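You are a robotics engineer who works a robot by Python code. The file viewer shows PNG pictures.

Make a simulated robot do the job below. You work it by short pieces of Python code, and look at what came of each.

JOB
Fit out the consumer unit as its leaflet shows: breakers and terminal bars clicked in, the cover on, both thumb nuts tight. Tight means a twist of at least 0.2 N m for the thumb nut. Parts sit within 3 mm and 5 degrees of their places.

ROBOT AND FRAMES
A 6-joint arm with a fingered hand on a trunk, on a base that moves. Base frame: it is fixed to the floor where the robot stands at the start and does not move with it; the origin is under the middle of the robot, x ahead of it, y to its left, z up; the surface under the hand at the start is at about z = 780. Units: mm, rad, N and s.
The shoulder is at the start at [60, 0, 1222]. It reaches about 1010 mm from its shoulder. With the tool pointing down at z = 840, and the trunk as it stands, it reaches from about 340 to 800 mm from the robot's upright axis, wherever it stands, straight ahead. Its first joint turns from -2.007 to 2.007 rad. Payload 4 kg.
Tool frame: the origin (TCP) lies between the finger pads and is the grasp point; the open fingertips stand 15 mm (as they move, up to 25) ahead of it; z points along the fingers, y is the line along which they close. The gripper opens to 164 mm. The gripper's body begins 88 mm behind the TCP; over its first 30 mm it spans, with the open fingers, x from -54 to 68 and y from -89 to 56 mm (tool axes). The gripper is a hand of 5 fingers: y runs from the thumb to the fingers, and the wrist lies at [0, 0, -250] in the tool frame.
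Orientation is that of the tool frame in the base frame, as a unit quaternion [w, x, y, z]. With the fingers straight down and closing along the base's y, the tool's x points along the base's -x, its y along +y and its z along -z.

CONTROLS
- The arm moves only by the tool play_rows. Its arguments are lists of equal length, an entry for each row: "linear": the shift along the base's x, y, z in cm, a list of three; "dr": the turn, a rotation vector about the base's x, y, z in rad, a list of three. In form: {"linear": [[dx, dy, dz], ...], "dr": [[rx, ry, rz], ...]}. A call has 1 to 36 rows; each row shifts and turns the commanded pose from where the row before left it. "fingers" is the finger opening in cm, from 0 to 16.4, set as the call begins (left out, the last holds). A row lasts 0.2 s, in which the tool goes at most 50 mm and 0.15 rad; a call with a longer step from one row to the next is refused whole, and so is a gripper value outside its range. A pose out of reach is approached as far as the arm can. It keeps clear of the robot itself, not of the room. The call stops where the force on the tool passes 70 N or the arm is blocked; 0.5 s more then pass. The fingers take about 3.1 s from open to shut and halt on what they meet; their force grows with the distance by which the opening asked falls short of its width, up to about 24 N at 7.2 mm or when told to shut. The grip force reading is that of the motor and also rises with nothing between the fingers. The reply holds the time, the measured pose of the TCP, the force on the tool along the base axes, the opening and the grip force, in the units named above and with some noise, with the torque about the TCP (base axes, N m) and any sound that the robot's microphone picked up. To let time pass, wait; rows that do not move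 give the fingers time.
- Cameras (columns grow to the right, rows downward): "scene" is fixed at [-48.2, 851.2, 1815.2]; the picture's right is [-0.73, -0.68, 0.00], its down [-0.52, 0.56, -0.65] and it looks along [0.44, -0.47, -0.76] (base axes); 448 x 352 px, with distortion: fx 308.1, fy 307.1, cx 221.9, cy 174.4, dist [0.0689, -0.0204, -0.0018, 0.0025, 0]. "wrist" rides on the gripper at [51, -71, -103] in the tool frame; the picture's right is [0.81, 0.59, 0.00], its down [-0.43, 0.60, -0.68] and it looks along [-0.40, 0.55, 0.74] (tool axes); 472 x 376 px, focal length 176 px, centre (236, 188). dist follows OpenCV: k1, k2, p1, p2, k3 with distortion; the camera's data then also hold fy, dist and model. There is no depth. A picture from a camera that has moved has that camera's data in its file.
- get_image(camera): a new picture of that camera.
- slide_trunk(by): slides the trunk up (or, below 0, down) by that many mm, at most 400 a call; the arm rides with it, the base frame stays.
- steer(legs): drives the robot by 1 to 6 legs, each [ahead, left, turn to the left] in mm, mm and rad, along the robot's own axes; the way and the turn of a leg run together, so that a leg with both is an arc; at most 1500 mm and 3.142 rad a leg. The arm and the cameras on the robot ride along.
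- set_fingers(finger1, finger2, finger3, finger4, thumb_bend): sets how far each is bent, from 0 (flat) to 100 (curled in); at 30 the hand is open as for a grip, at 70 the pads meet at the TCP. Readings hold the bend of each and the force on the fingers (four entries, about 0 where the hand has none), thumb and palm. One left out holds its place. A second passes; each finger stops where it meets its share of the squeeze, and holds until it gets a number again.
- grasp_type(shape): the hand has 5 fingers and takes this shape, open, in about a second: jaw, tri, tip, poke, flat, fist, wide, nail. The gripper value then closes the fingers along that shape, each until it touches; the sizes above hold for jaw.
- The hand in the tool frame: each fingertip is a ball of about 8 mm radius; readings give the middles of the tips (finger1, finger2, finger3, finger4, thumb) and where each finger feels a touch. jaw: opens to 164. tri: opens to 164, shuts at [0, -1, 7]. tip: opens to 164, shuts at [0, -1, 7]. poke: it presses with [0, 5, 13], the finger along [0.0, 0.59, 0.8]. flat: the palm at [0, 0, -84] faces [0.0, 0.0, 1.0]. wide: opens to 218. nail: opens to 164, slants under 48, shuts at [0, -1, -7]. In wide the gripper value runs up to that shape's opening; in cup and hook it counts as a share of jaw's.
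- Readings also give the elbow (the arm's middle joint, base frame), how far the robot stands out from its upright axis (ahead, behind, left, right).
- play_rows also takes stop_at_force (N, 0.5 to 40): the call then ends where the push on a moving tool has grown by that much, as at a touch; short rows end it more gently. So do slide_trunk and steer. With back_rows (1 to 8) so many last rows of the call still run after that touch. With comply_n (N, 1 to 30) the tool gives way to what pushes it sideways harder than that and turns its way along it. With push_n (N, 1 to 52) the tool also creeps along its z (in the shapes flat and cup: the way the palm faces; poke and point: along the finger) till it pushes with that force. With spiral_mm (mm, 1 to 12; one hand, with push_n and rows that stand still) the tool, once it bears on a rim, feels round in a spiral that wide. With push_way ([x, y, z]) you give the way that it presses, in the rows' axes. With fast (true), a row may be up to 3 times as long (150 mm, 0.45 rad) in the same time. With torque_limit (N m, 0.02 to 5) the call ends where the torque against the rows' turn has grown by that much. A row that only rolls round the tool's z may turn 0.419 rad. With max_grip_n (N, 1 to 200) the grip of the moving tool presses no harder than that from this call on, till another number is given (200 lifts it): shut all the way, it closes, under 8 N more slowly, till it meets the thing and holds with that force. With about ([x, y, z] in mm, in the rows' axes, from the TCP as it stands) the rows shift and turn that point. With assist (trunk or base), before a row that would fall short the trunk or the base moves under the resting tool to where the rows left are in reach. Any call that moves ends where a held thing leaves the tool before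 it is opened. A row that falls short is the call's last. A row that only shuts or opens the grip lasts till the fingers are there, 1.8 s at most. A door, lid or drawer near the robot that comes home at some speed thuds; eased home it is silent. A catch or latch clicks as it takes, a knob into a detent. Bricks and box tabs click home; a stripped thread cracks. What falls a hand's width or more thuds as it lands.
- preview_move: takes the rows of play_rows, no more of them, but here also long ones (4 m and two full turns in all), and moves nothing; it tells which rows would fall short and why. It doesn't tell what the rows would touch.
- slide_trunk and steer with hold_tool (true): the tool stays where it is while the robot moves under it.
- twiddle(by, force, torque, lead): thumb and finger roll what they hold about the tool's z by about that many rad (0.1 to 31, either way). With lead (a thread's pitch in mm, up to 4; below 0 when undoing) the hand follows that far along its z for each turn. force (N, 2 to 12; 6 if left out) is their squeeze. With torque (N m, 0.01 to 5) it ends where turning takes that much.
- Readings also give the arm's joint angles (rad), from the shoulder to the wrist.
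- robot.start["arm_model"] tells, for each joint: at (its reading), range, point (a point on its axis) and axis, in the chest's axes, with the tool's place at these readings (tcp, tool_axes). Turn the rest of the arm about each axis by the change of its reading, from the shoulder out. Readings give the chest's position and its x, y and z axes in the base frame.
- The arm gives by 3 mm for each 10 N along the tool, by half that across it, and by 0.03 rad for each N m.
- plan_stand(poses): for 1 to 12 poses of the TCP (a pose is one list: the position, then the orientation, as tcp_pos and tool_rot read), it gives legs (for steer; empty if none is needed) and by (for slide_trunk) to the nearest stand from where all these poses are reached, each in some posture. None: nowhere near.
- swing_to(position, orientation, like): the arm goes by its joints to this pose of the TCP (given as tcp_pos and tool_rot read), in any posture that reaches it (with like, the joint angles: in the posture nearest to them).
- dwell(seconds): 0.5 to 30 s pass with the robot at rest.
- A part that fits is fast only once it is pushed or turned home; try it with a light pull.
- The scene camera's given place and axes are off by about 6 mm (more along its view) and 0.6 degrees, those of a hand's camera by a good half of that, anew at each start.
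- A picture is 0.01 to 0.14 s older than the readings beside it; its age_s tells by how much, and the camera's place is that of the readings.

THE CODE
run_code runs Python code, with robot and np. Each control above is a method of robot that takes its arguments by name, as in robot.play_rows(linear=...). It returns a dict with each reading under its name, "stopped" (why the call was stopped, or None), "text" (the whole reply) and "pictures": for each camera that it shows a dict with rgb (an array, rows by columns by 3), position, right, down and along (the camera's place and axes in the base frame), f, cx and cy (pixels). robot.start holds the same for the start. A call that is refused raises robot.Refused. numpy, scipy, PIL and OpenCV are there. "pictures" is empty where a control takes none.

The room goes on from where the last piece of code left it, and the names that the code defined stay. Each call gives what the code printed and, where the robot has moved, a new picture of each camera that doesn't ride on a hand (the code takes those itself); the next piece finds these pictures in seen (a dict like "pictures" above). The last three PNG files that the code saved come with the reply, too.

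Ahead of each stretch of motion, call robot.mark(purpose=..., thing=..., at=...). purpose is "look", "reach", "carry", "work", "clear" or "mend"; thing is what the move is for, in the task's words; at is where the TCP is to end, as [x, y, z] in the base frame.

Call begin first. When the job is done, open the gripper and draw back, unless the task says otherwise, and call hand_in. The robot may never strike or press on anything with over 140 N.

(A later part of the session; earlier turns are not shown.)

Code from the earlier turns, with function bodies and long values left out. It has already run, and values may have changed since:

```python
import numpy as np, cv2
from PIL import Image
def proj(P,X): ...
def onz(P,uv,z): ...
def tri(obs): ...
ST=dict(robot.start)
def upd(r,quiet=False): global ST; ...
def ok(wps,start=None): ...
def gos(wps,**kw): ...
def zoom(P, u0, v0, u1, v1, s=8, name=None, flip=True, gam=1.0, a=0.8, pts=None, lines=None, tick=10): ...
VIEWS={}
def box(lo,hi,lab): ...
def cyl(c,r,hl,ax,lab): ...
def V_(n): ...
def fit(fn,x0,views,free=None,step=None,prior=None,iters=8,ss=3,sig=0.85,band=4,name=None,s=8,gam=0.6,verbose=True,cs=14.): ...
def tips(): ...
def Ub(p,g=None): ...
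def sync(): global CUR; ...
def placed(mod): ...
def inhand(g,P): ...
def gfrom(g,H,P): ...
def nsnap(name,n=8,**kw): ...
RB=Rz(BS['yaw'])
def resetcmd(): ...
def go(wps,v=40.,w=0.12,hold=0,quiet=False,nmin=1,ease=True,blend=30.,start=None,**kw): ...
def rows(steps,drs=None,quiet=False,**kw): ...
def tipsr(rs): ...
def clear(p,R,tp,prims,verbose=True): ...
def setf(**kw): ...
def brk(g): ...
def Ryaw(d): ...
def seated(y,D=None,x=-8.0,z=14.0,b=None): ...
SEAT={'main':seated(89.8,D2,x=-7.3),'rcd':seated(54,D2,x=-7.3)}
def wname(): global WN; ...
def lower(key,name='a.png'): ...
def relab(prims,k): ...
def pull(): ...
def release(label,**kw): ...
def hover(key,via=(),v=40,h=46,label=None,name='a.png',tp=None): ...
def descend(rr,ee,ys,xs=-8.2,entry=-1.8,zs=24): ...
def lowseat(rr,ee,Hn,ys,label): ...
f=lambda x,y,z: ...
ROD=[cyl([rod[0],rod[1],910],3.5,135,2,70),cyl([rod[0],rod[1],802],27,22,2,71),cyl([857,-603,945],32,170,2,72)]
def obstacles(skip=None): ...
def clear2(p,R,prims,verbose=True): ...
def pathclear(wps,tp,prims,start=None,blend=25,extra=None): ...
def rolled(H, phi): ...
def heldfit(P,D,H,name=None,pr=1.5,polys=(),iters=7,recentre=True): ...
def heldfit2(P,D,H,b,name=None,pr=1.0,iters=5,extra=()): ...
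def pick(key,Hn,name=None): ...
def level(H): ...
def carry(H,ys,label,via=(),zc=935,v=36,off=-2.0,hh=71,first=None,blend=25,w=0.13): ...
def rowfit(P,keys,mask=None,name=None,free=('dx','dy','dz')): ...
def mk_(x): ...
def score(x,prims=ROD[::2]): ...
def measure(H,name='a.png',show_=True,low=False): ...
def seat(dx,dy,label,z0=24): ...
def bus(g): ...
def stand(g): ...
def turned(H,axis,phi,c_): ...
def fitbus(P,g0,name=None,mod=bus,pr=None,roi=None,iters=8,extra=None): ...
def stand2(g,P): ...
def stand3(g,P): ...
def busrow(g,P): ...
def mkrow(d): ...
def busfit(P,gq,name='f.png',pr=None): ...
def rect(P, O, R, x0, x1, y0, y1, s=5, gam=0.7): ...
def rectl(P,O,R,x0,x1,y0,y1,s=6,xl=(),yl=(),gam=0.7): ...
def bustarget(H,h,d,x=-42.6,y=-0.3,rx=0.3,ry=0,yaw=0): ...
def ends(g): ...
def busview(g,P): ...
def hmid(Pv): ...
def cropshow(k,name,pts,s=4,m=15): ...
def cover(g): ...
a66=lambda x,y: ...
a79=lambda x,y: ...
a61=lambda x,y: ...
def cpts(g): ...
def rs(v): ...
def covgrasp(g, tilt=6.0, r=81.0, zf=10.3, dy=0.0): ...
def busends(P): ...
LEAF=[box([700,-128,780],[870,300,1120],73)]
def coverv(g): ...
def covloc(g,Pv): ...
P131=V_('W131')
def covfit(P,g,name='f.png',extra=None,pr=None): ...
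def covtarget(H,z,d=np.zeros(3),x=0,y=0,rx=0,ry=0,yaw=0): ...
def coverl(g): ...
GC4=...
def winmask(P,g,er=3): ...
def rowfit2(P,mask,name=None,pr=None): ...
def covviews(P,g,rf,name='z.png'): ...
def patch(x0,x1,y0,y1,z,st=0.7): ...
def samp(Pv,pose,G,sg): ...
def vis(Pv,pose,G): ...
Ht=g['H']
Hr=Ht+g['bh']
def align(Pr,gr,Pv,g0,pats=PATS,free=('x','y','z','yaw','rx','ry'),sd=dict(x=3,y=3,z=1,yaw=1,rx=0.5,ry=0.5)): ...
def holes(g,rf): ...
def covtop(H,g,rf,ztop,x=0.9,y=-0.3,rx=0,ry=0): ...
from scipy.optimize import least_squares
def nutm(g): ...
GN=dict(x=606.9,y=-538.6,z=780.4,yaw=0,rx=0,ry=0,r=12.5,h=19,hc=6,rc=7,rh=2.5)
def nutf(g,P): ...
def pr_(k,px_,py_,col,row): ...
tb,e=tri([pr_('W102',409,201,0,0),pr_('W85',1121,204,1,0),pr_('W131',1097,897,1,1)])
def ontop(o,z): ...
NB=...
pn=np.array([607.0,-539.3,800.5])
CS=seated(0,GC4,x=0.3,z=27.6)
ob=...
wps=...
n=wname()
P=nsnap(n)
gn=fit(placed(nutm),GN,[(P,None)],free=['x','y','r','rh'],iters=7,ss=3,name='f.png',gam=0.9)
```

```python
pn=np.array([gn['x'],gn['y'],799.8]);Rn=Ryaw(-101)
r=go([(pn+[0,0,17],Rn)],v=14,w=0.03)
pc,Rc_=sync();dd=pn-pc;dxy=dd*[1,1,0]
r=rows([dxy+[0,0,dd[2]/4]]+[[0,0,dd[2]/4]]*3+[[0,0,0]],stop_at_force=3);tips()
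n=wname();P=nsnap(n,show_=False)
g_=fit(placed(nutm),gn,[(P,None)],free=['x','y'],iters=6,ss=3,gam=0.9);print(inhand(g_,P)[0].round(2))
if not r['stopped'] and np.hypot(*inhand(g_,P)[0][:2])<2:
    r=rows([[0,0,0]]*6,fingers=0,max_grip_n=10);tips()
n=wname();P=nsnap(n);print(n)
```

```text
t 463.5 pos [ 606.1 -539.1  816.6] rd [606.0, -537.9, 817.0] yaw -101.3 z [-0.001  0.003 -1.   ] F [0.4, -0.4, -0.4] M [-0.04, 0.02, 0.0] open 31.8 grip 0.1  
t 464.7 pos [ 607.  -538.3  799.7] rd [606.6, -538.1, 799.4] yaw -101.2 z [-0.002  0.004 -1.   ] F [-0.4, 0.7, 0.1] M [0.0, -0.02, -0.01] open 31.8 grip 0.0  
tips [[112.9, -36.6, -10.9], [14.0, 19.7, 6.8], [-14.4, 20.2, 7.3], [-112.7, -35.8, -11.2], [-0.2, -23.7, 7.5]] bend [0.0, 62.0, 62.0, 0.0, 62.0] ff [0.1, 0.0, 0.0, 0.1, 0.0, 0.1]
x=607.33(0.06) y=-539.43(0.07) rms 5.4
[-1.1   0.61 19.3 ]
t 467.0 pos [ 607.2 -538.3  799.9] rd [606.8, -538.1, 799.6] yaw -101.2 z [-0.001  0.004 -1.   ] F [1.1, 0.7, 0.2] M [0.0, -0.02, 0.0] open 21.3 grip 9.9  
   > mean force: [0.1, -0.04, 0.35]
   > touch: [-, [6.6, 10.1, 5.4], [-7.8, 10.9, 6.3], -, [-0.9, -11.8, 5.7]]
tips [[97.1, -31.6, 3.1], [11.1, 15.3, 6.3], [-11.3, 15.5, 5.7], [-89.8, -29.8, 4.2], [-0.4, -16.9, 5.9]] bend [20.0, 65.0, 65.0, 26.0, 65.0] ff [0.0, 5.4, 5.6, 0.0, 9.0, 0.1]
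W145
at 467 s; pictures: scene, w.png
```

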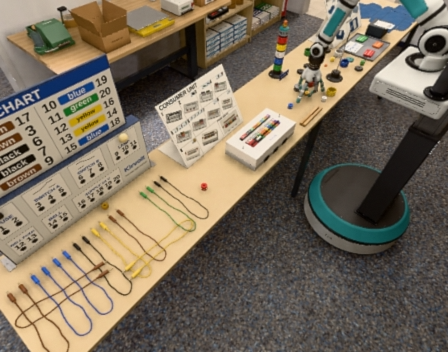

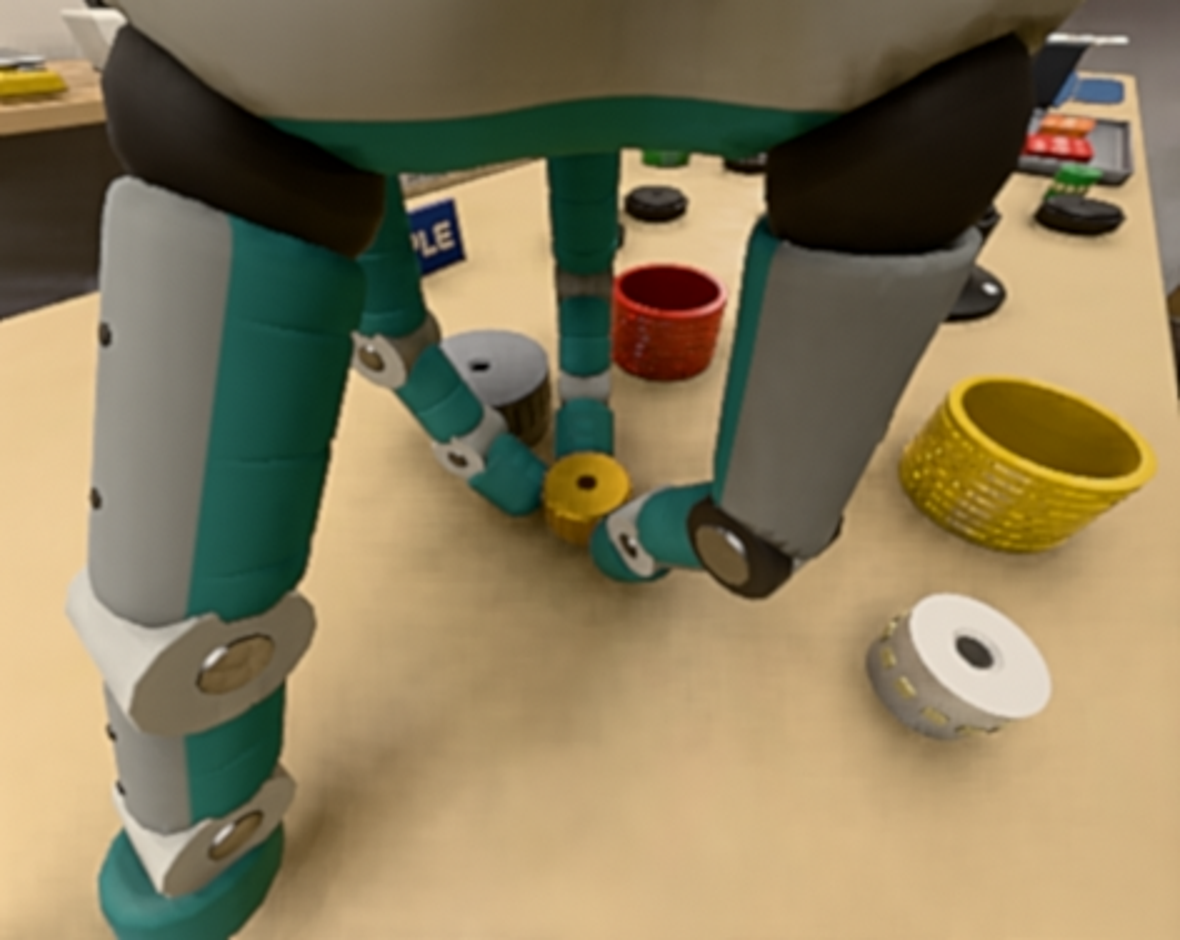

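```python
gn2=fit(placed(nutm),g_,[(P,None)],free=['x','y'],iters=6,ss=3,gam=0.9);HN=inhand(gn2,P);print(HN[0])
STUD=Ub([0.3,-141.3,89])
ph=STUD+[0,0,19.4+20];Rh=Ryaw(0)
robot.mark(purpose='carry',thing='thumb nut',at=(STUD+[0,0,19]).round().tolist())
pc,Rc_=sync()
wps=[(pc+[0,0,50],Rc_),(np.array([590,-440,905.]),Ryaw(-75)),(ph+[3,-35,10],Ryaw(-6)),(ph,Rh)]
c=pathclear(wps,np.array(ST['fingertips']),ob)
if c>5:
    r=gos(wps,v=32,w=0.12,hold=2);tips()
    n=wname();P=nsnap(n);print(n)
```

```text
x=607.58(0.08) y=-539.92(0.08) rms 5.3
[-1.54181033  0.72019951 19.52652544]
worst fingers at [ 607. -539.  803.] f1 30.4(lab84 link0) | f2 11.9(lab80 link0) | f3 11.0(lab80 link0) | f4 13.3(lab83 link0) | th 45.6(lab82 link1)
worst body at [ 607. -539.  803.] {'cam': (np.float64(98.1), 85), 'palm': (np.float64(47.4), 81), 'wrist': (np.float64(109.9), 81)}
t 471.4 pos [ 553.1 -197.8  908.8] rd [552.6, -197.4, 909.6] yaw -0.3 z [ 0.001  0.002 -1.   ] F [-0.5, -0.9, 0.5] M [0.01, 0.0, 0.01] open 21.3 grip 10.8  
   > mean force: [-0.25, 0.15, -0.3]
   > touch: [-, [5.5, 10.1, 5.8], [-9.0, 10.7, 6.4], -, [-1.0, -11.5, 6.2]]
tips [[92.1, -30.2, 3.4], [9.8, 14.7, 5.3], [-11.7, 15.4, 6.0], [-89.2, -29.0, 4.8], [-0.4, -16.9, 5.9]] bend [24.0, 65.0, 65.0, 27.0, 65.0] ff [0.1, 5.6, 6.2, 0.1, 9.7, 0.1]
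W146
at 471 s; pictures: scene, w.png
```

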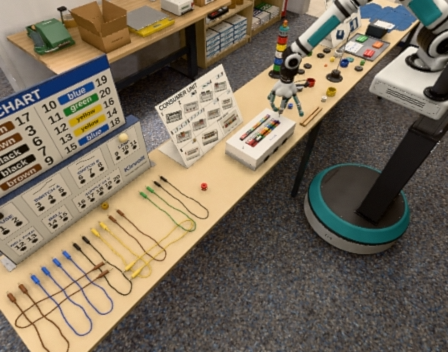

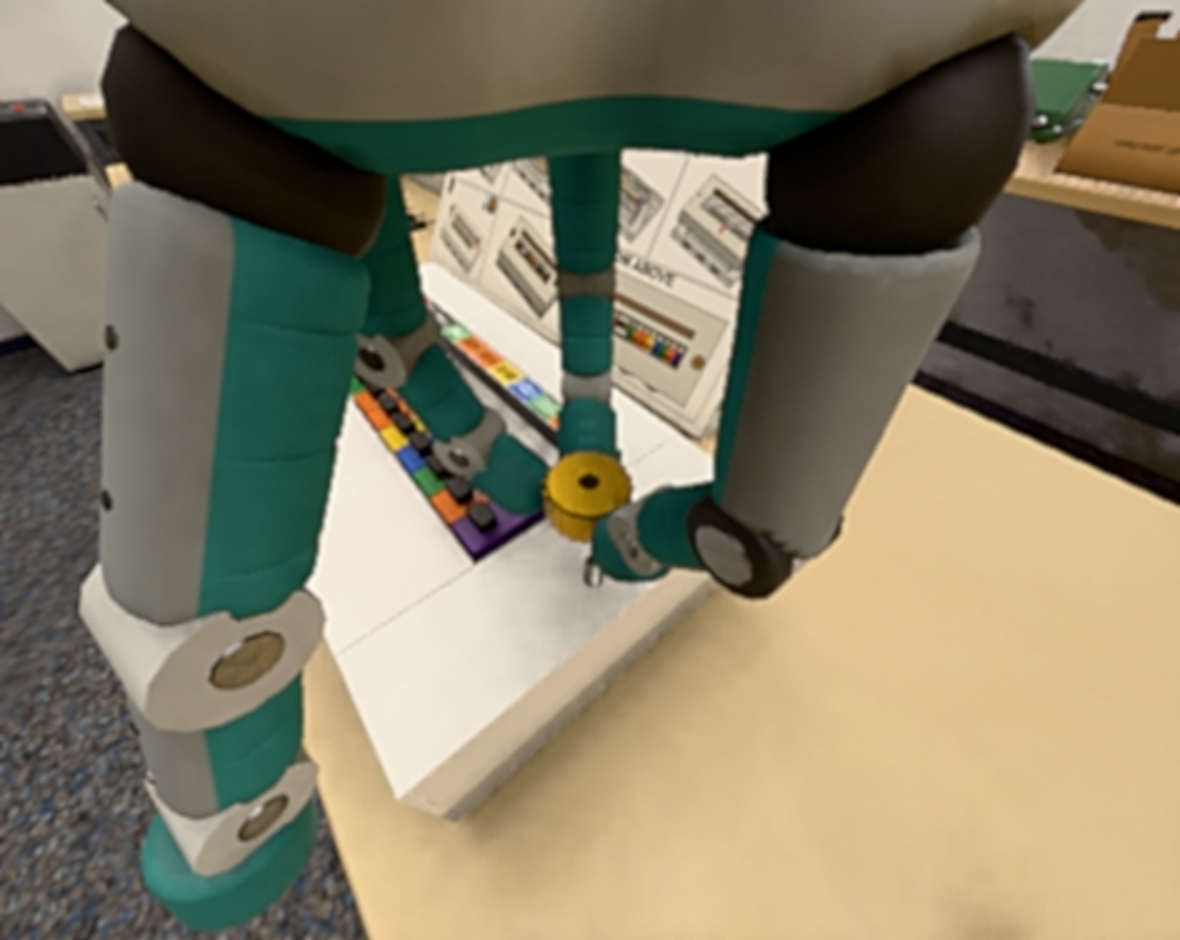

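```python
gq=gfrom(gn2,HN,P)
gq2=fit(placed(nutm),gq,[(P,None)],free=['x','y','rx','ry'],prior={'rx':1,'ry':1},step={'rx':1,'ry':1},iters=6,ss=3,gam=0.9,name='f.png');print(inhand(gq2,P)[0])
ZC=780.2+75.6
circ=lambda c,r:[np.array(c)+[r*np.cos(a),r*np.sin(a),0] for a in np.linspace(0,2*np.pi,25)]
zoom(P,218,130,262,202,14,'z.png',gam=1.0)
zoom(P,218,130,262,202,14,'z2.png',gam=1.0,lines=[circ([STUD[0],STUD[1],ZC],3.7),circ([STUD[0],STUD[1],ZC],2.5),circ(STUD,2.5)])
a=np.hstack([np.array(Image.open('z.png')),np.array(Image.open('z2.png'))]);Image.fromarray(a).save('z.png')
g_=align(P131,GC4,P,CS,pats=[patch(33,42.5,-75,30,Hr),patch(-92,-78,-165,-110,Ht),patch(-80,-40,-113,-104,Ht)],free=('x','y','z','yaw')) if False else None
Image.fromarray(rectl(P,Ub([0,0,75.6]),RB,-100,100,-180,-60,s=5,xl=(0,-84.75,84.75),yl=(-141.3,-159.5,-108.5),gam=1.3)).save('z2.png')
```

```text
x=554.29(0.15) y=-197.25(0.22) rx=3.21(0.55) ry=-0.72(0.68) rms 7.0
[-1.16412789  0.49861436 19.52570045]
at 471 s; pictures: f.png, z.png, z2.png
```

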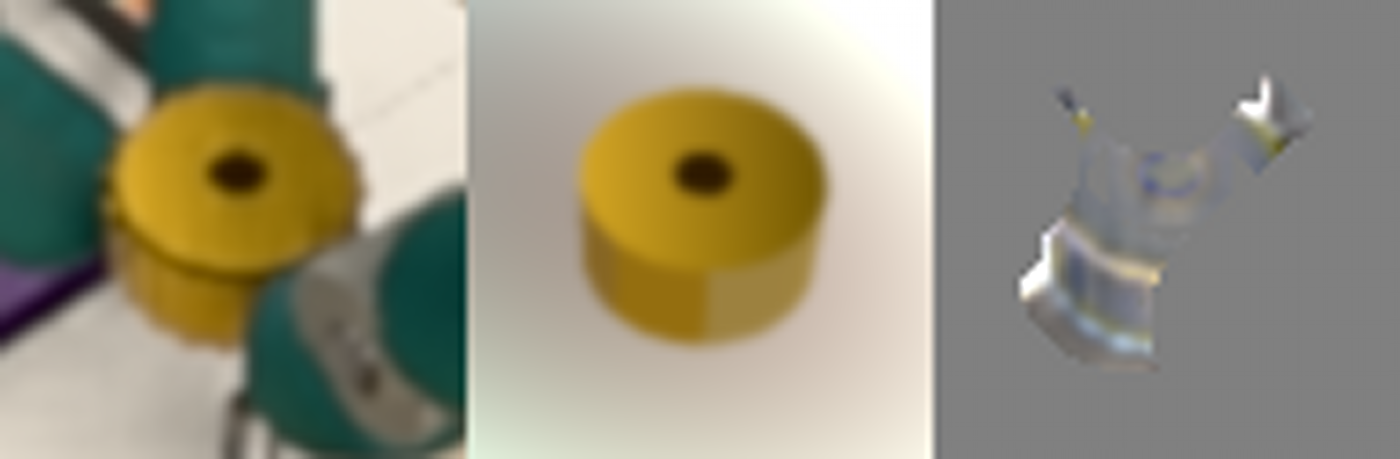

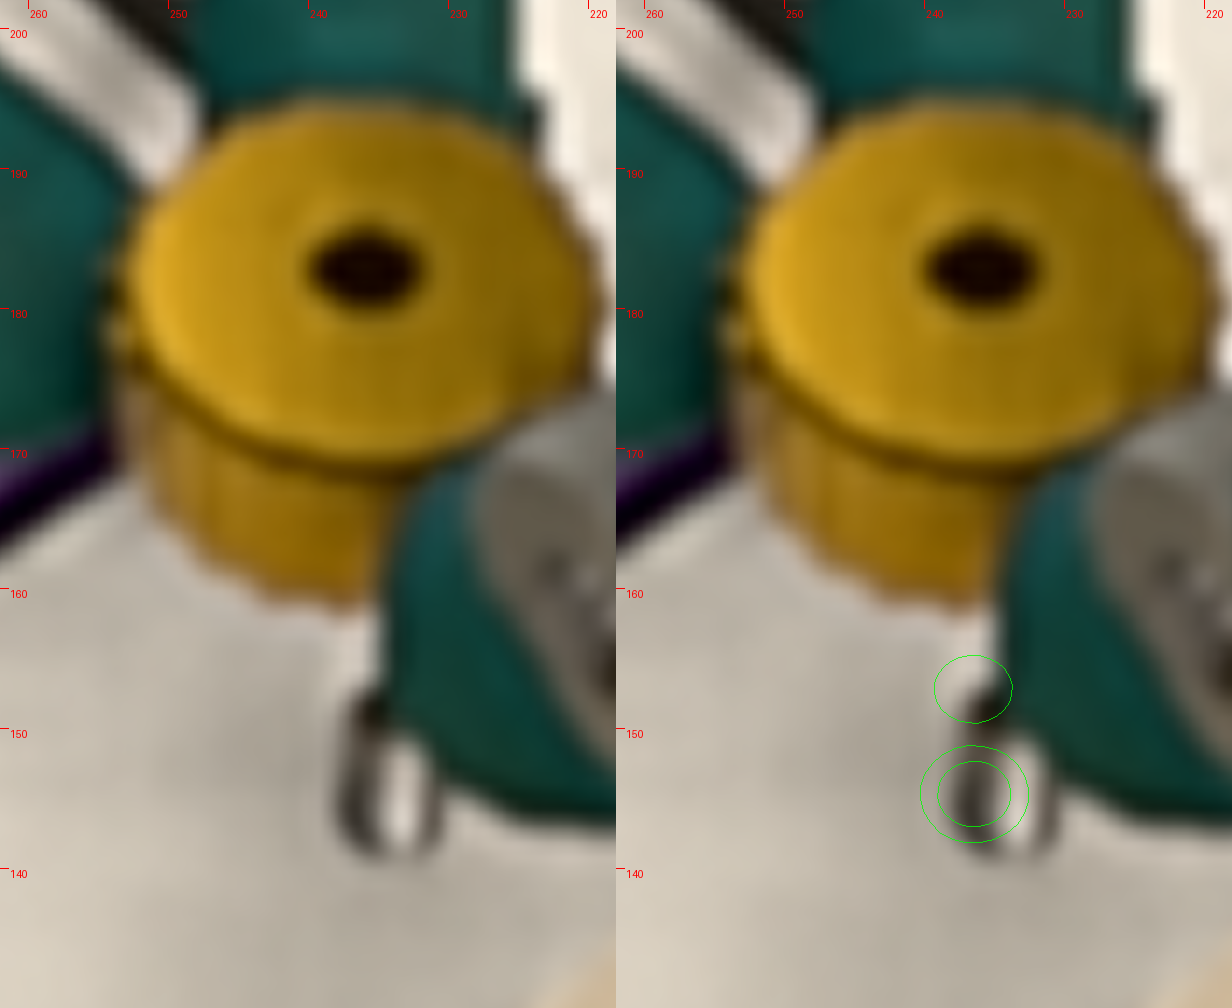

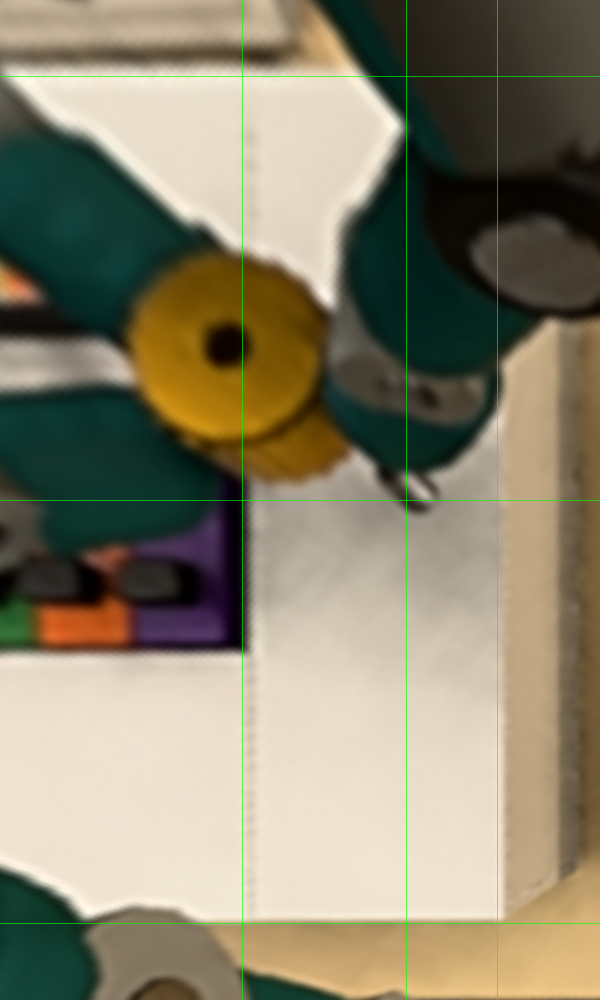

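```python
sb=onz(P,(234.1,144.2),ZC);print('stud base',sb,RB.T@(sb-Ub([0,0,0])))
nt=P['pt']+P['Rt']@[0,0,0.95]
nb=onz(P,(236.0,182.7),nt[2]);print('bore',nb,P['Rt'].T@(nb-P['pt']))
dd=np.r_[(sb-nb)[:2],0];print(dd)
r=rows([dd*0.5+[0,0,-3],dd*0.5+[0,0,-6],[0,0,-6],[0,0,-3],[0,0,0]]);tips()
n=wname();P=nsnap(n,show_=False);print(n)
zoom(P,214,130,266,202,14,'z.png',gam=1.0,lines=[circ(sb,3.6)])
print('bore rel stud',(P['pt']+P['Rt']@VIEWS['W146']['Rt'].T@(nb-VIEWS['W146']['pt'])-sb).round(2))
```

```text
stud base [ 554.81765617 -200.74819138  855.8       ] [   1.23336152 -143.60233735   75.57908766]
bore [ 555.35362935 -197.22011877  907.80398279] [-2.24558974  0.57521708  0.95316351]
[-0.53597318 -3.52807262  0.        ]
t 472.6 pos [ 553.  -202.4  890.5] rd [552.8, -203.2, 890.0] yaw 0.1 z [ 0.002  0.001 -1.   ] F [0.2, -0.7, -0.6] M [-0.03, -0.01, 0.01] open 21.2 grip 10.2  
   > touch: [-, [6.4, 10.1, 6.5], [-7.3, 10.3, 6.1], -, [0.1, -12.9, 5.8]]
tips [[92.1, -30.2, 3.4], [9.8, 14.7, 5.3], [-10.7, 15.9, 5.9], [-89.2, -29.0, 4.8], [-0.4, -16.9, 5.9]] bend [24.0, 65.0, 65.0, 27.0, 65.0] ff [0.0, 5.8, 6.0, 0.0, 9.2, 0.0]
W147
bore rel stud [ 0.42 -1.12 33.79]
at 473 s; pictures: scene, z.png
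```

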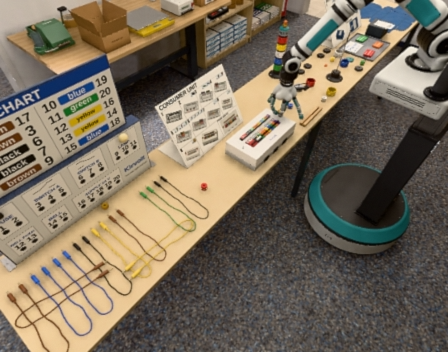

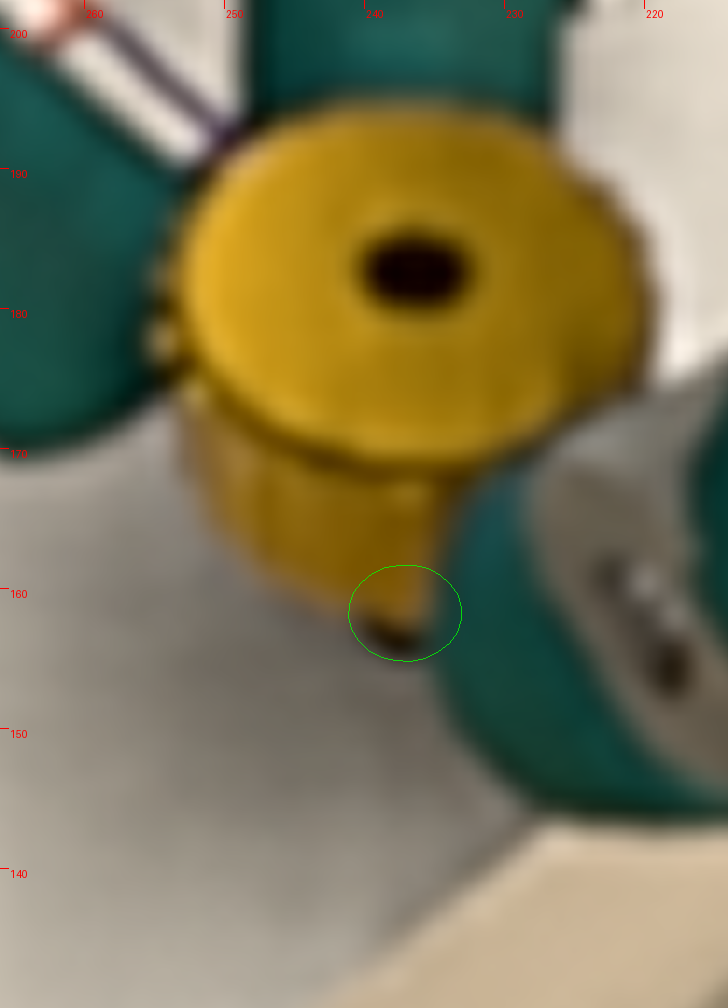

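```python
r=rows([[0,0.7,-0.5]]+[[0,0,-1.5]]*11+[[0,0,0]],stop_at_force=2.5);tips()
n=wname();P=nsnap(n);print(n,'nut bottom above cover',P['pt'][2]-19.5-ZC)
zoom(P,214,130,266,202,14,'z.png',gam=1.0,lines=[circ(sb,3.6)])
print('bore rel stud',(P['pt']+P['Rt']@VIEWS['W146']['Rt'].T@(nb-VIEWS['W146']['pt'])-sb).round(2))
```

```text
t 474.9 pos [ 553.2 -202.3  880.5] rd [552.4, -202.1, 881.2] yaw 0.1 z [ 0.002  0.002 -1.   ] F [0.9, 1.0, -1.9] M [0.0, -0.02, -0.01] open 21.1 grip 10.0 STOP stopped in row 9: the force on the tool changed by as much as was asked; the commanded pose now lies on the row's line, as far along as the tool got
   > touch: [-, [6.9, 11.5, 6.4], [-8.4, 11.2, 6.4], -, [0.1, -11.6, 6.2]]
   > stopped in row 9: the force on the tool changed by as much as was asked; the commanded pose now lies on the row's line, as far along as the tool got
tips [[92.1, -30.2, 3.4], [11.4, 14.6, 6.1], [-10.7, 15.9, 5.9], [-89.2, -29.0, 4.8], [-0.4, -16.9, 5.9]] bend [24.0, 65.0, 64.0, 27.0, 65.0] ff [0.1, 5.2, 6.8, 0.0, 8.6, 0.1]
W148 nut bottom above cover 5.245516375373313
bore rel stud [ 0.62 -0.94 23.8 ]
at 475 s; pictures: scene, w.png, z.png
```

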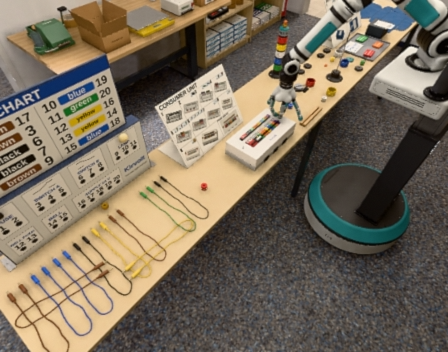

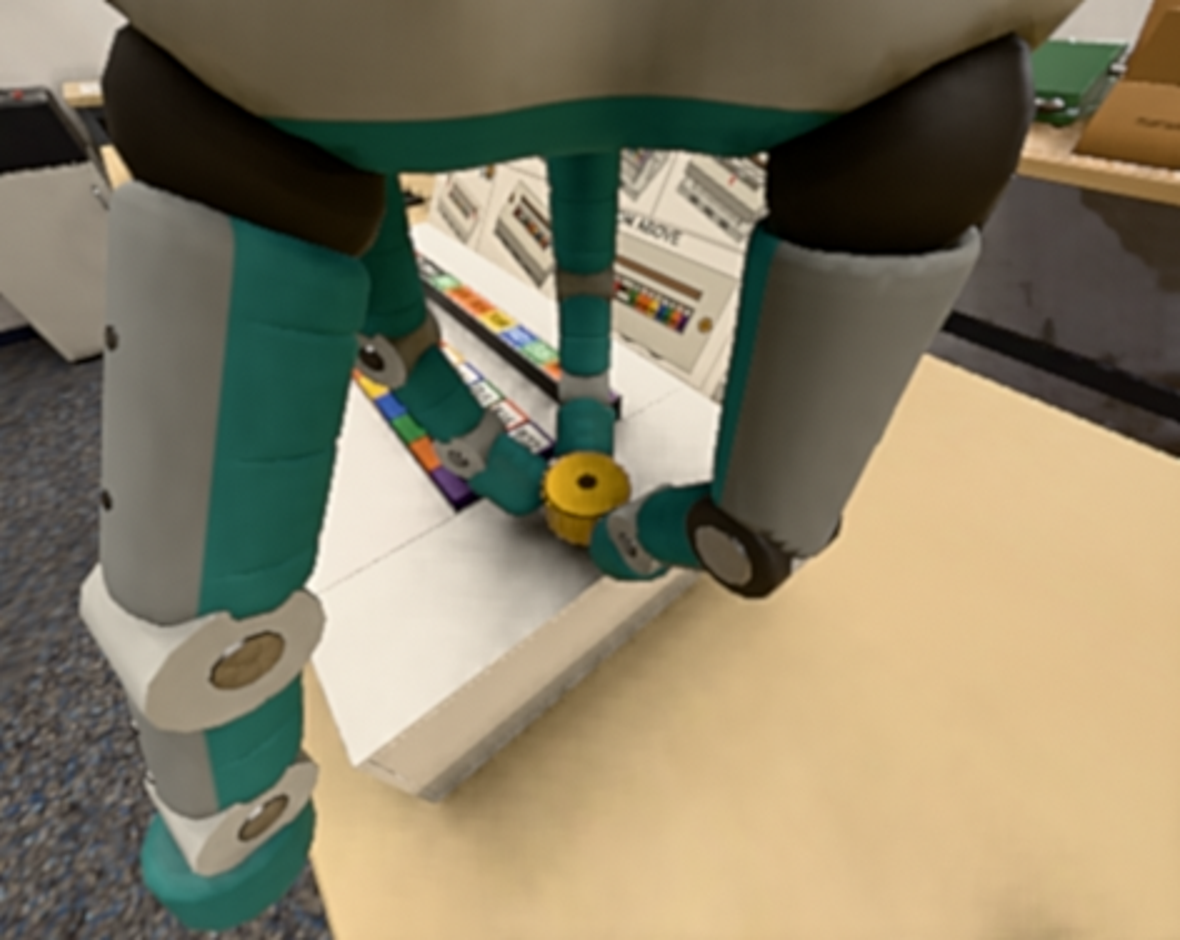

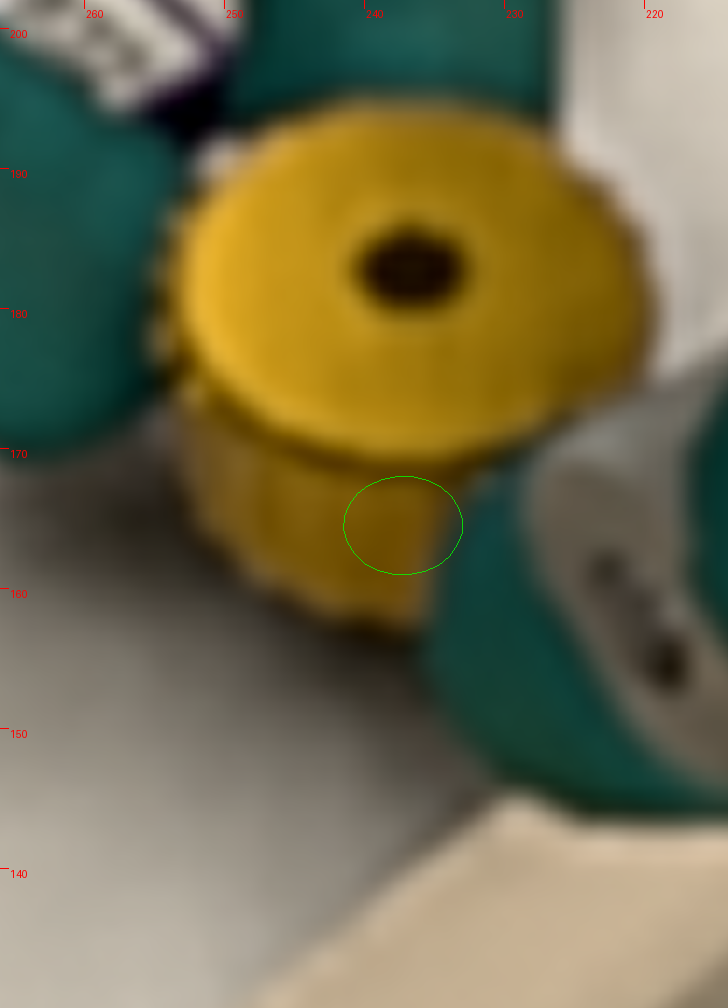

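```python
robot.mark(purpose='work',thing='thumb nut',at=[553,-202,875])
r=rows([[0,0.3,-1.2],[0,0,0]],max_grip_n=200);tips()
n=wname();Pa=nsnap(n,show_=False)
r=upd(robot.twiddle(by=6.3,lead=1.0,torque=0.3));tips();resetcmd()
n=wname();P=nsnap(n);print(n)
zoom(P,214,140,266,206,14,'z.png',gam=1.0)
```

```text
t 475.6 pos [ 552.8 -201.2  880.2] rd [552.3, -200.4, 880.3] yaw 0.2 z [ 0.     0.001 -1.   ] F [0.3, -0.4, 1.0] M [0.0, -0.01, 0.02] open 21.1 grip 24.3  
   > touch: [-, [7.0, 10.8, 6.1], [-7.7, 10.9, 6.3], -, [-0.7, -12.3, 6.1]]
tips [[90.1, -29.3, 3.8], [10.0, 14.7, 6.0], [-10.7, 15.9, 5.9], [-90.0, -29.4, 4.4], [-0.4, -16.3, 6.0]] bend [26.0, 66.0, 65.0, 27.0, 65.0] ff [0.0, 13.0, 14.0, 0.1, 22.1, 0.0]
t 505.0 pos [ 554.6 -200.5  881.2] rd [555.1, -200.5, 881.4] yaw -129.4 z [-0.007  0.008 -1.   ] F [-0.5, 0.5, -0.6] M [-0.02, -0.03, 0.0] open 31.2 grip 0.0  
   > mean force: [0.29, 0.23, -0.33]
   > fingers rolled: 6.301
   > strokes: 5
tips [[113.0, -35.8, -11.8], [14.5, 19.2, 5.6], [-13.1, 18.5, 6.0], [-110.0, -35.1, -7.6], [0.1, -22.3, 6.8]] bend [0.0, 63.0, 63.0, 0.0, 63.0] ff [0.0, 0.0, 0.0, 0.1, 0.0, 0.1]
W150
at 505 s; pictures: scene, w.png, z.png
```

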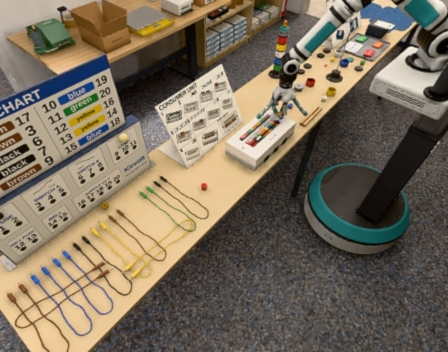

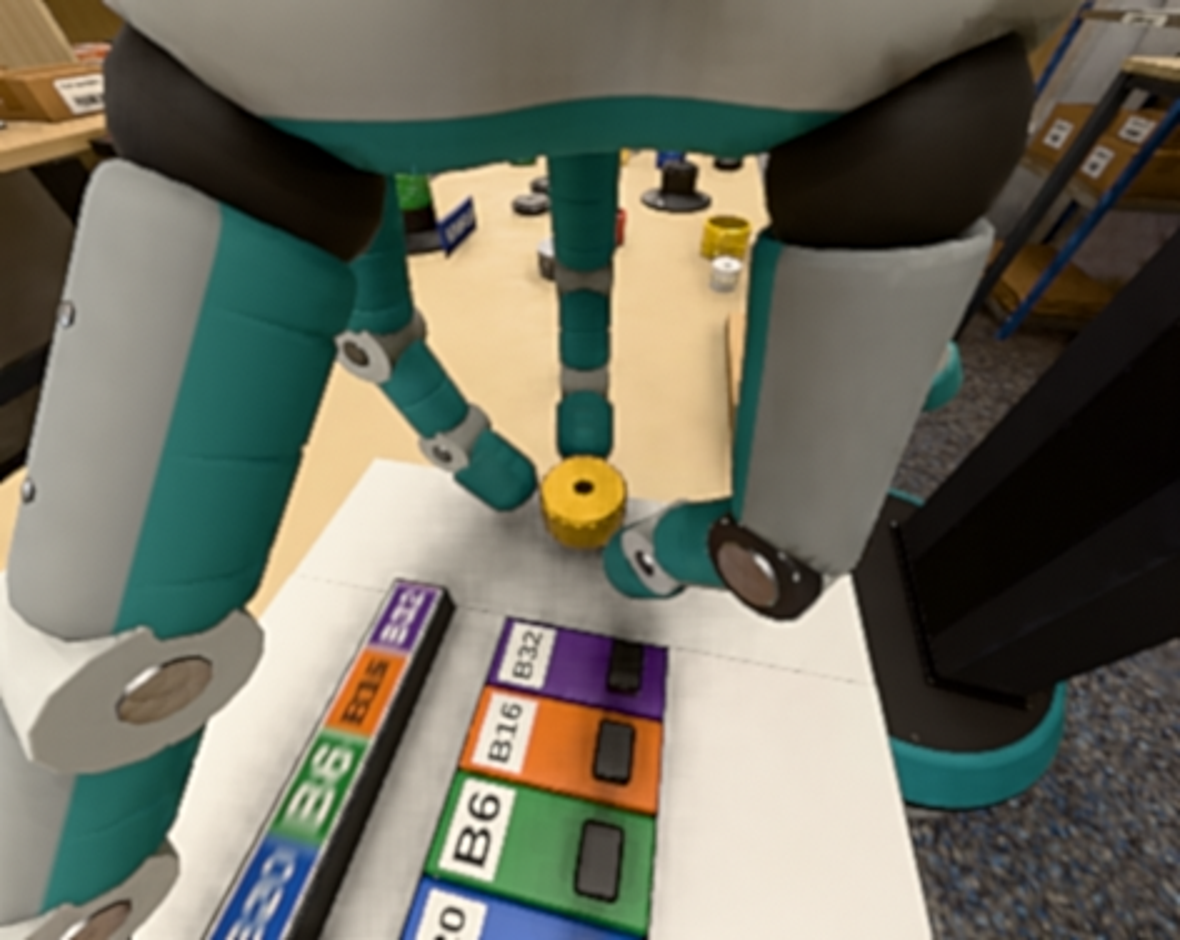

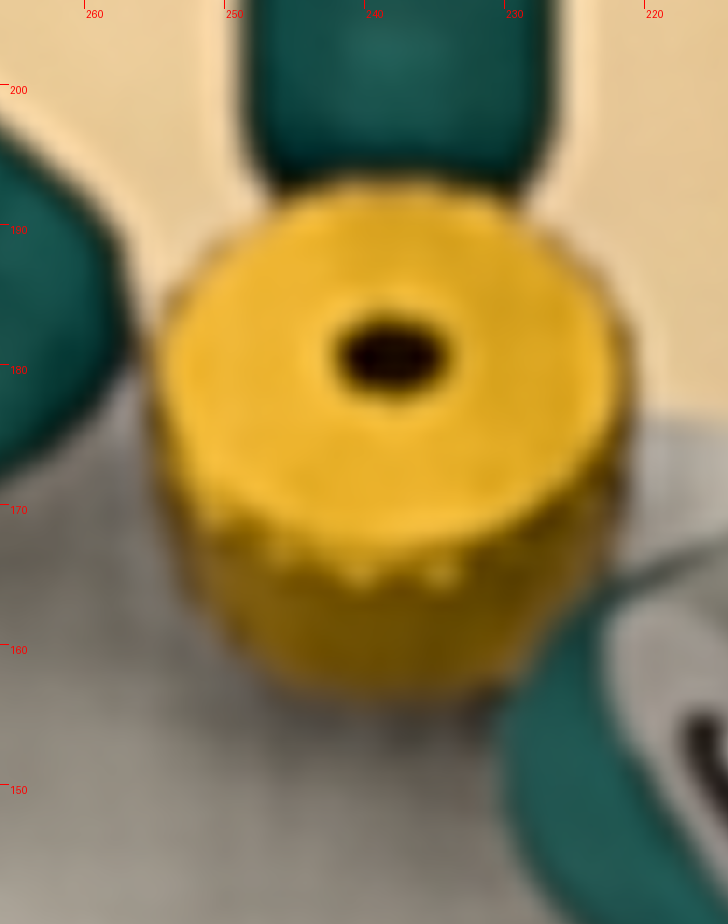

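```python
def bore(Pv,u0=237,v0=182):
    im=Pv['rgb'].astype(float)[...,0];sub=im[v0-9:v0+10,u0-9:u0+10];vv,uu=np.mgrid[v0-9:v0+10,u0-9:u0+10]
    k=np.unravel_index(cv2.GaussianBlur(sub,(0,0),1.5).argmin(),sub.shape);c=(uu[k],vv[k]);m=np.hypot(uu-c[0],vv-c[1])<6.5
    bg=np.median(sub[m&(np.hypot(uu-c[0],vv-c[1])>5)]);w=np.clip(bg*0.85-sub,0,None)*m
    return np.array([(w*uu).sum(),(w*vv).sum()])/w.sum()
print(r['text'])
for k in ('W145','W146','W148','W149','W150'):
    Pv=V_(k);uv=bore(Pv);print(k,uv.round(2),Pv['pt'].round(1),[onz(Pv,uv,z).round(1).tolist() for z in (880,879,878,877,876)] if k>'W147' else '')
rf=rowfit2(P,np.zeros((376,472),bool)|~winmask(P,seated(0,GC4,x=0.3,z=27.6+4),0))
```

```text
time_s: 505.0
tcp_pos: [555.1, -200.5, 881.4]
tool_rot: [-0.005, 0.904, 0.427, -0.002]
wrist_force: [-0.5, 0.5, -0.6]
mean force: [0.29, 0.23, -0.33]
moment: [-0.02, -0.03, 0.0]
opening: 31.2
grip_force: 0.0
shape: tip
bend: [0.0, 63.0, 63.0, 0.0, 63.0]
finger forces: [0.0, 0.0, 0.0, 0.1, 0.0, 0.1]
fingertips: [[113.0, -35.8, -11.8], [14.5, 19.2, 5.6], [-13.1, 18.5, 6.0], [-110.0, -35.1, -7.6], [0.1, -22.3, 6.8]]
joint angles: [-0.808, 0.82, 0.0, 1.682, 0.019, 0.635, 1.478]
elbow: [365.1, -400.8, 1433.5]
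trunk travel left (down, up): [-750.0, 240.0]
robot x, y, heading: [111.1, -607.2, -0.007]
stands out: [512.0, 310.0, 532.0, 308.0]
chest position: [110.3, -604.5, 1221.9]
chest axes: [[1.0, -0.0035, -0.0012], [0.0035, 1.0, -0.0025], [0.0012, 0.0025, 1.0]]
fingers rolled: 6.301
strokes: 5
W145 [237.04 182.39] [ 607.2 -538.3  799.9] 
W146 [235.64 182.69] [ 553.1 -197.8  908.8] 
W148 [236.39 182.68] [ 553.2 -202.3  880.5] [[555.0, -201.8, 880.0], [555.5, -201.1, 879.0], [556.0, -200.4, 878.0], [556.5, -199.7, 877.0], [557.0, -199.0, 876.0]]
W149 [236.39 183.29] [ 552.8 -201.2  880.2] [[554.8, -200.5, 880.0], [555.3, -199.8, 879.0], [555.8, -199.0, 878.0], [556.3, -198.3, 877.0], [556.8, -197.6, 876.0]]
W150 [237.96 180.51] [ 554.6 -200.5  881.2] [[554.5, -200.4, 880.0], [554.8, -201.2, 879.0], [555.0, -202.0, 878.0], [555.2, -202.8, 877.0], [555.4, -203.6, 876.0]]
dx=1.26(0.34) dy=0.22(0.26) dz=0.10(0.37) yaw=0.15(0.23) rx=0.01(0.10) rms 2.6
at 505 s; pictures: none, as the robot has not moved
```

```python
def yawof(R): return np.degrees(np.arctan2(-R[0,1],R[1,1]))
def profile(a,mx=0.41):
    n=int(np.ceil(abs(a)/mx+1.0));w=np.ones(n);w[0]=w[-1]=0.5;return w/w.sum()*a
def unwind(j7,pos):
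    pc,Rc_=sync();a=ST['joint angles'][6]-j7;pr=profile(a)
    # level the tool and centre it first, within the first (slow) row
    tilt=np.cross(Rc_[:,2],[0,0,-1.]);dd=np.array(pos)-pc
    st=[dd]+[[0,0,0]]*len(pr);drs=[tilt+[0,0,0.08*np.sign(a)]]+[[0,0,x*(a-0.08*np.sign(a))/a] for x in pr]
    return rows(st+[[0,0,0]],drs+[[0,0,0]])
def turn(a,lead,**kw):
    pr=profile(a);return rows([[0,0,-lead*x/6.283] for x in pr]+[[0,0,0]],[[0,0,-x] for x in pr]+[[0,0,0]],**kw)
def ncentre():
    s=ST;pc,Rc_=sync();T=np.array([s['touch'][i] for i in (1,2,4)]);Tt=np.array([s['fingertips'][i] for i in (1,2,4)])
    f=lambda Q:least_squares(lambda v:np.hypot(Q[:,0]-v[0],Q[:,1]-v[1])-v[2],[0,0,13]).x
    c=(f(T)[:2]+f(Tt)[:2])/2;w=pc+Rc_@np.r_[c,6];print('nut centre tool',c.round(1),'world',w.round(1),'contact z',T[:,2]);return w
SX=np.array([554.8,-200.5])
pr=profile(4.1);print(pr.round(2))
print(robot.preview_move(linear=[[0,0,0]]*len(pr),dr=[[0,0,float(x)] for x in pr])['text'].split('\n')[0])
r=unwind(-2.65,[*SX,882.3]);print(ST['joint angles'])
n=wname();P=nsnap(n,show_=False);uv=bore(P);print(n,uv.round(2),[onz(P,uv,z).round(1).tolist() for z in (880,879,878,877)])
```

```text
[0.2  0.41 0.41 0.41 0.41 0.41 0.41 0.41 0.41 0.41 0.2 ]
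every row is in reach
t 508.0 pos [ 554.8 -201.1  882.1] rd [554.9, -200.8, 881.8] yaw 107.3 z [-0.003 -0.008 -1.   ] F [0.6, -0.2, 0.1] M [0.02, -0.03, 0.0] open 31.2 grip 0.0  
[-0.813, 0.822, 0.0, 1.676, -0.003, 0.648, -2.63]
W151 [237.32 179.15] [[555.6, -200.9, 880.0], [554.8, -200.6, 879.0], [554.0, -200.4, 878.0], [553.2, -200.1, 877.0]]
at 508 s; pictures: scene
```

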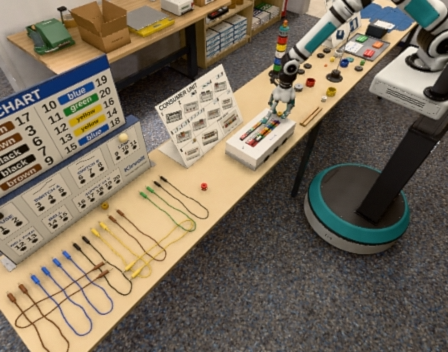

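```python
setf(finger2=72,finger3=72,thumb_bend=70);w=ncentre()
r=turn(5.25,1.0,torque_limit=0.15);tips();w=ncentre();print(ST['joint angles'])
n=wname();P=nsnap(n);uv=bore(P);print(n,uv.round(2),[onz(P,uv,z).round(1).tolist() for z in (880,879,878,877)])
```

```text
t 509.2 pos [ 557.8 -199.8  884.4] rd [558.4, -199.8, 884.3] yaw 107.0 z [ 0.002 -0.003 -1.   ] F [7.1, 0.4, 4.7] M [-0.04, 0.05, -0.01] open 101.7 grip 16.3  
   > mean force: [2.37, -0.11, 3.5]
   > touch: [-, [8.4, 13.5, 11.0], [-8.7, 13.0, 11.5], -, [0.5, -8.9, 10.4]]
tips [[113.0, -35.8, -11.8], [12.3, 18.3, 10.8], [-11.6, 18.1, 11.1], [-111.0, -35.8, -9.2], [-0.1, -13.5, 10.4]] bend [0.0, 61.0, 62.0, 0.0, 70.0] ff [0.0, 7.1, 6.3, 0.0, 19.8, 0.0]
nut centre tool [0.3 4.2] world [ 553.9 -201.3  878.4] contact z [11.  11.5 10.4]
t 512.4 pos [ 554.9 -197.   882.1] rd [555.2, -197.3, 882.5] yaw 166.2 z [ 0.003  0.001 -1.   ] F [0.7, 10.9, -1.6] M [-0.03, 0.03, 0.05] open 101.6 grip 15.4  
   > touch: [-, [10.4, 13.0, 12.7], [-9.0, 12.4, 11.1], -, [-0.6, -7.8, 8.3]]
tips [[113.0, -35.8, -11.8], [12.8, 18.0, 12.3], [-14.1, 16.0, 10.6], [-111.0, -35.8, -9.2], [0.3, -13.3, 8.5]] bend [0.0, 61.0, 62.0, 0.0, 69.0] ff [0.0, 5.9, 4.5, 0.0, 20.1, 0.0]
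nut centre tool [0.6 4.8] world [ 554.3 -201.8  876.1] contact z [12.7 11.1  8.3]
[-0.817, 0.82, 0.0, 1.677, 0.0, 0.639, 2.623]
W152 [241.12 181.55] [[555.1, -199.9, 880.0], [554.5, -200.5, 879.0], [553.9, -201.1, 878.0], [553.3, -201.6, 877.0]]
at 512 s; pictures: scene, w.png
```

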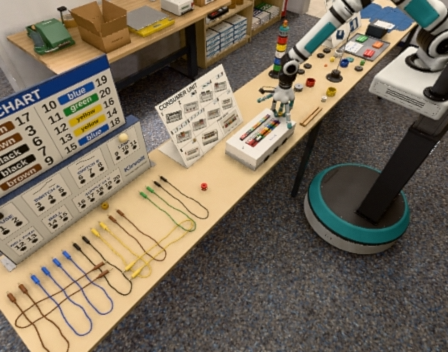

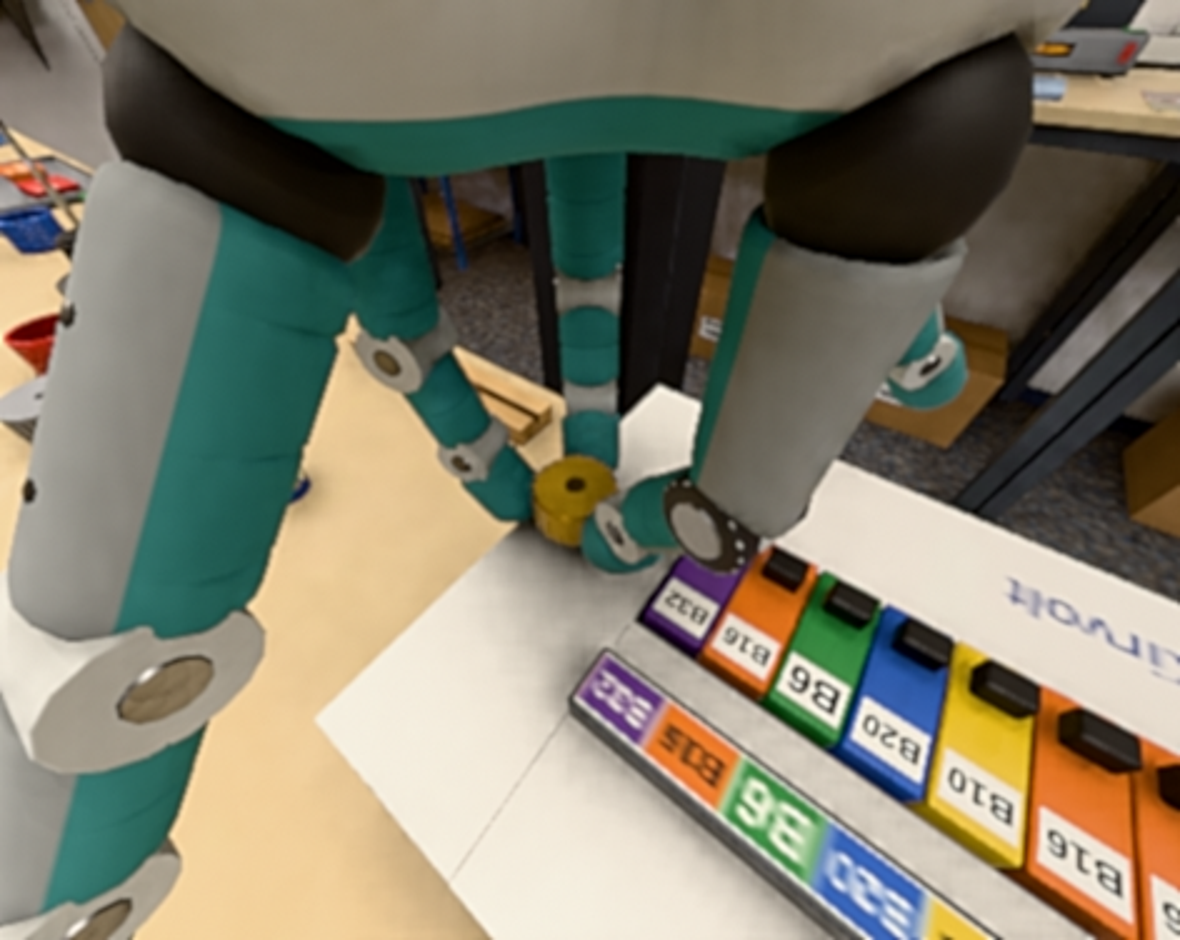

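```python
def stroke(z,SX,th=66.5,tl=0.15,a=5.25,j0=-2.65,lead=1.0):
    setf(finger2=61,finger3=61,thumb_bend=61)
    assert max(ST['finger forces'])<1.5
    n=wname();Pv=nsnap(n,show_=False);o1=(Pv,bore(Pv))
    unwind(j0,[*SX,z])
    n=wname();Pv=nsnap(n,show_=False);o2=(Pv,bore(Pv));X,e=tri([o1,o2]);print('   NUT TOP',X.round(2),e,[onz(Pv,o2[1],z_).round(1).tolist() for z_ in (X[2],)],'v',o2[1].round(2))
    setf(finger2=70,finger3=70,thumb_bend=th);ncentre()
    r=turn(a,lead,torque_limit=tl);tips();ncentre();return r
r=stroke(882.3,[554.6,-200.9])
```

```text
t 513.6 pos [ 554.4 -200.3  880.9] rd [554.4, -200.5, 880.8] yaw 166.2 z [ 0.002 -0.003 -1.   ] F [0.2, 0.1, -0.3] M [0.03, -0.01, -0.01] open 99.4 grip 0.2  
   > mean force: [-0.1, 2.46, -0.07]
tips [[113.0, -35.8, -11.8], [17.9, 24.4, 8.4], [-15.9, 22.9, 9.3], [-110.0, -36.1, -8.1], [-0.5, -26.8, 5.4]] bend [0.0, 59.0, 59.0, 1.0, 60.0] ff [0.1, 0.0, 0.0, 0.0, 0.0, 0.1]
t 517.0 pos [ 553.4 -201.5  882.5] rd [552.9, -200.7, 882.2] yaw 108.6 z [-0.    -0.002 -1.   ] F [0.4, -0.4, -0.1] M [-0.03, 0.0, -0.02] open 99.4 grip 0.1  
   NUT TOP [ 553.54 -200.67  877.12] [array([-0.2,  0.4]), array([-0.2, -0.4])] [[553.2, -200.7, 877.1]] v [236.98 177.54]
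t 518.2 pos [ 555.3 -200.6  884.2] rd [555.5, -200.2, 884.5] yaw 108.4 z [-0.002 -0.001 -1.   ] F [2.7, 1.6, 1.9] M [0.0, 0.07, 0.03] open 100.6 grip 8.5  
   > mean force: [1.23, 0.4, 1.86]
   > touch: [-, [7.9, 10.0, 9.8], [-8.0, 10.1, 10.7], -, [0.4, -11.7, 7.9]]
tips [[113.0, -35.8, -11.8], [11.0, 15.2, 10.0], [-11.1, 16.1, 10.8], [-109.9, -34.8, -8.0], [0.0, -18.0, 6.8]] bend [0.0, 63.0, 63.0, 5.0, 66.0] ff [0.1, 3.7, 4.0, 0.0, 9.4, 0.0]
nut centre tool [-0.4  0.6] world [ 554.5 -200.4  878.2] contact z [ 9.8 10.7  7.9]
t 521.8 pos [ 554.7 -201.2  882.2] rd [554.4, -201.0, 882.3] yaw 167.3 z [ 0.002 -0.002 -1.   ] F [-1.8, 2.3, 1.2] M [-0.11, 0.05, 0.04] open 100.3 grip 8.4  
   > touch: [-, [7.6, 10.7, 11.4], [-9.2, 9.2, 12.4], -, [0.5, -13.9, 5.4]]
tips [[113.0, -35.8, -11.8], [11.5, 14.4, 12.7], [-12.1, 14.6, 11.2], [-109.9, -34.8, -8.0], [0.3, -17.6, 6.0]] bend [0.0, 62.0, 62.0, 5.0, 65.0] ff [0.0, 3.2, 5.1, 0.0, 8.9, 0.1]
nut centre tool [-0.1  0.1] world [ 554.5 -201.2  876.2] contact z [11.4 12.4  5.4]
at 522 s; pictures: scene
```

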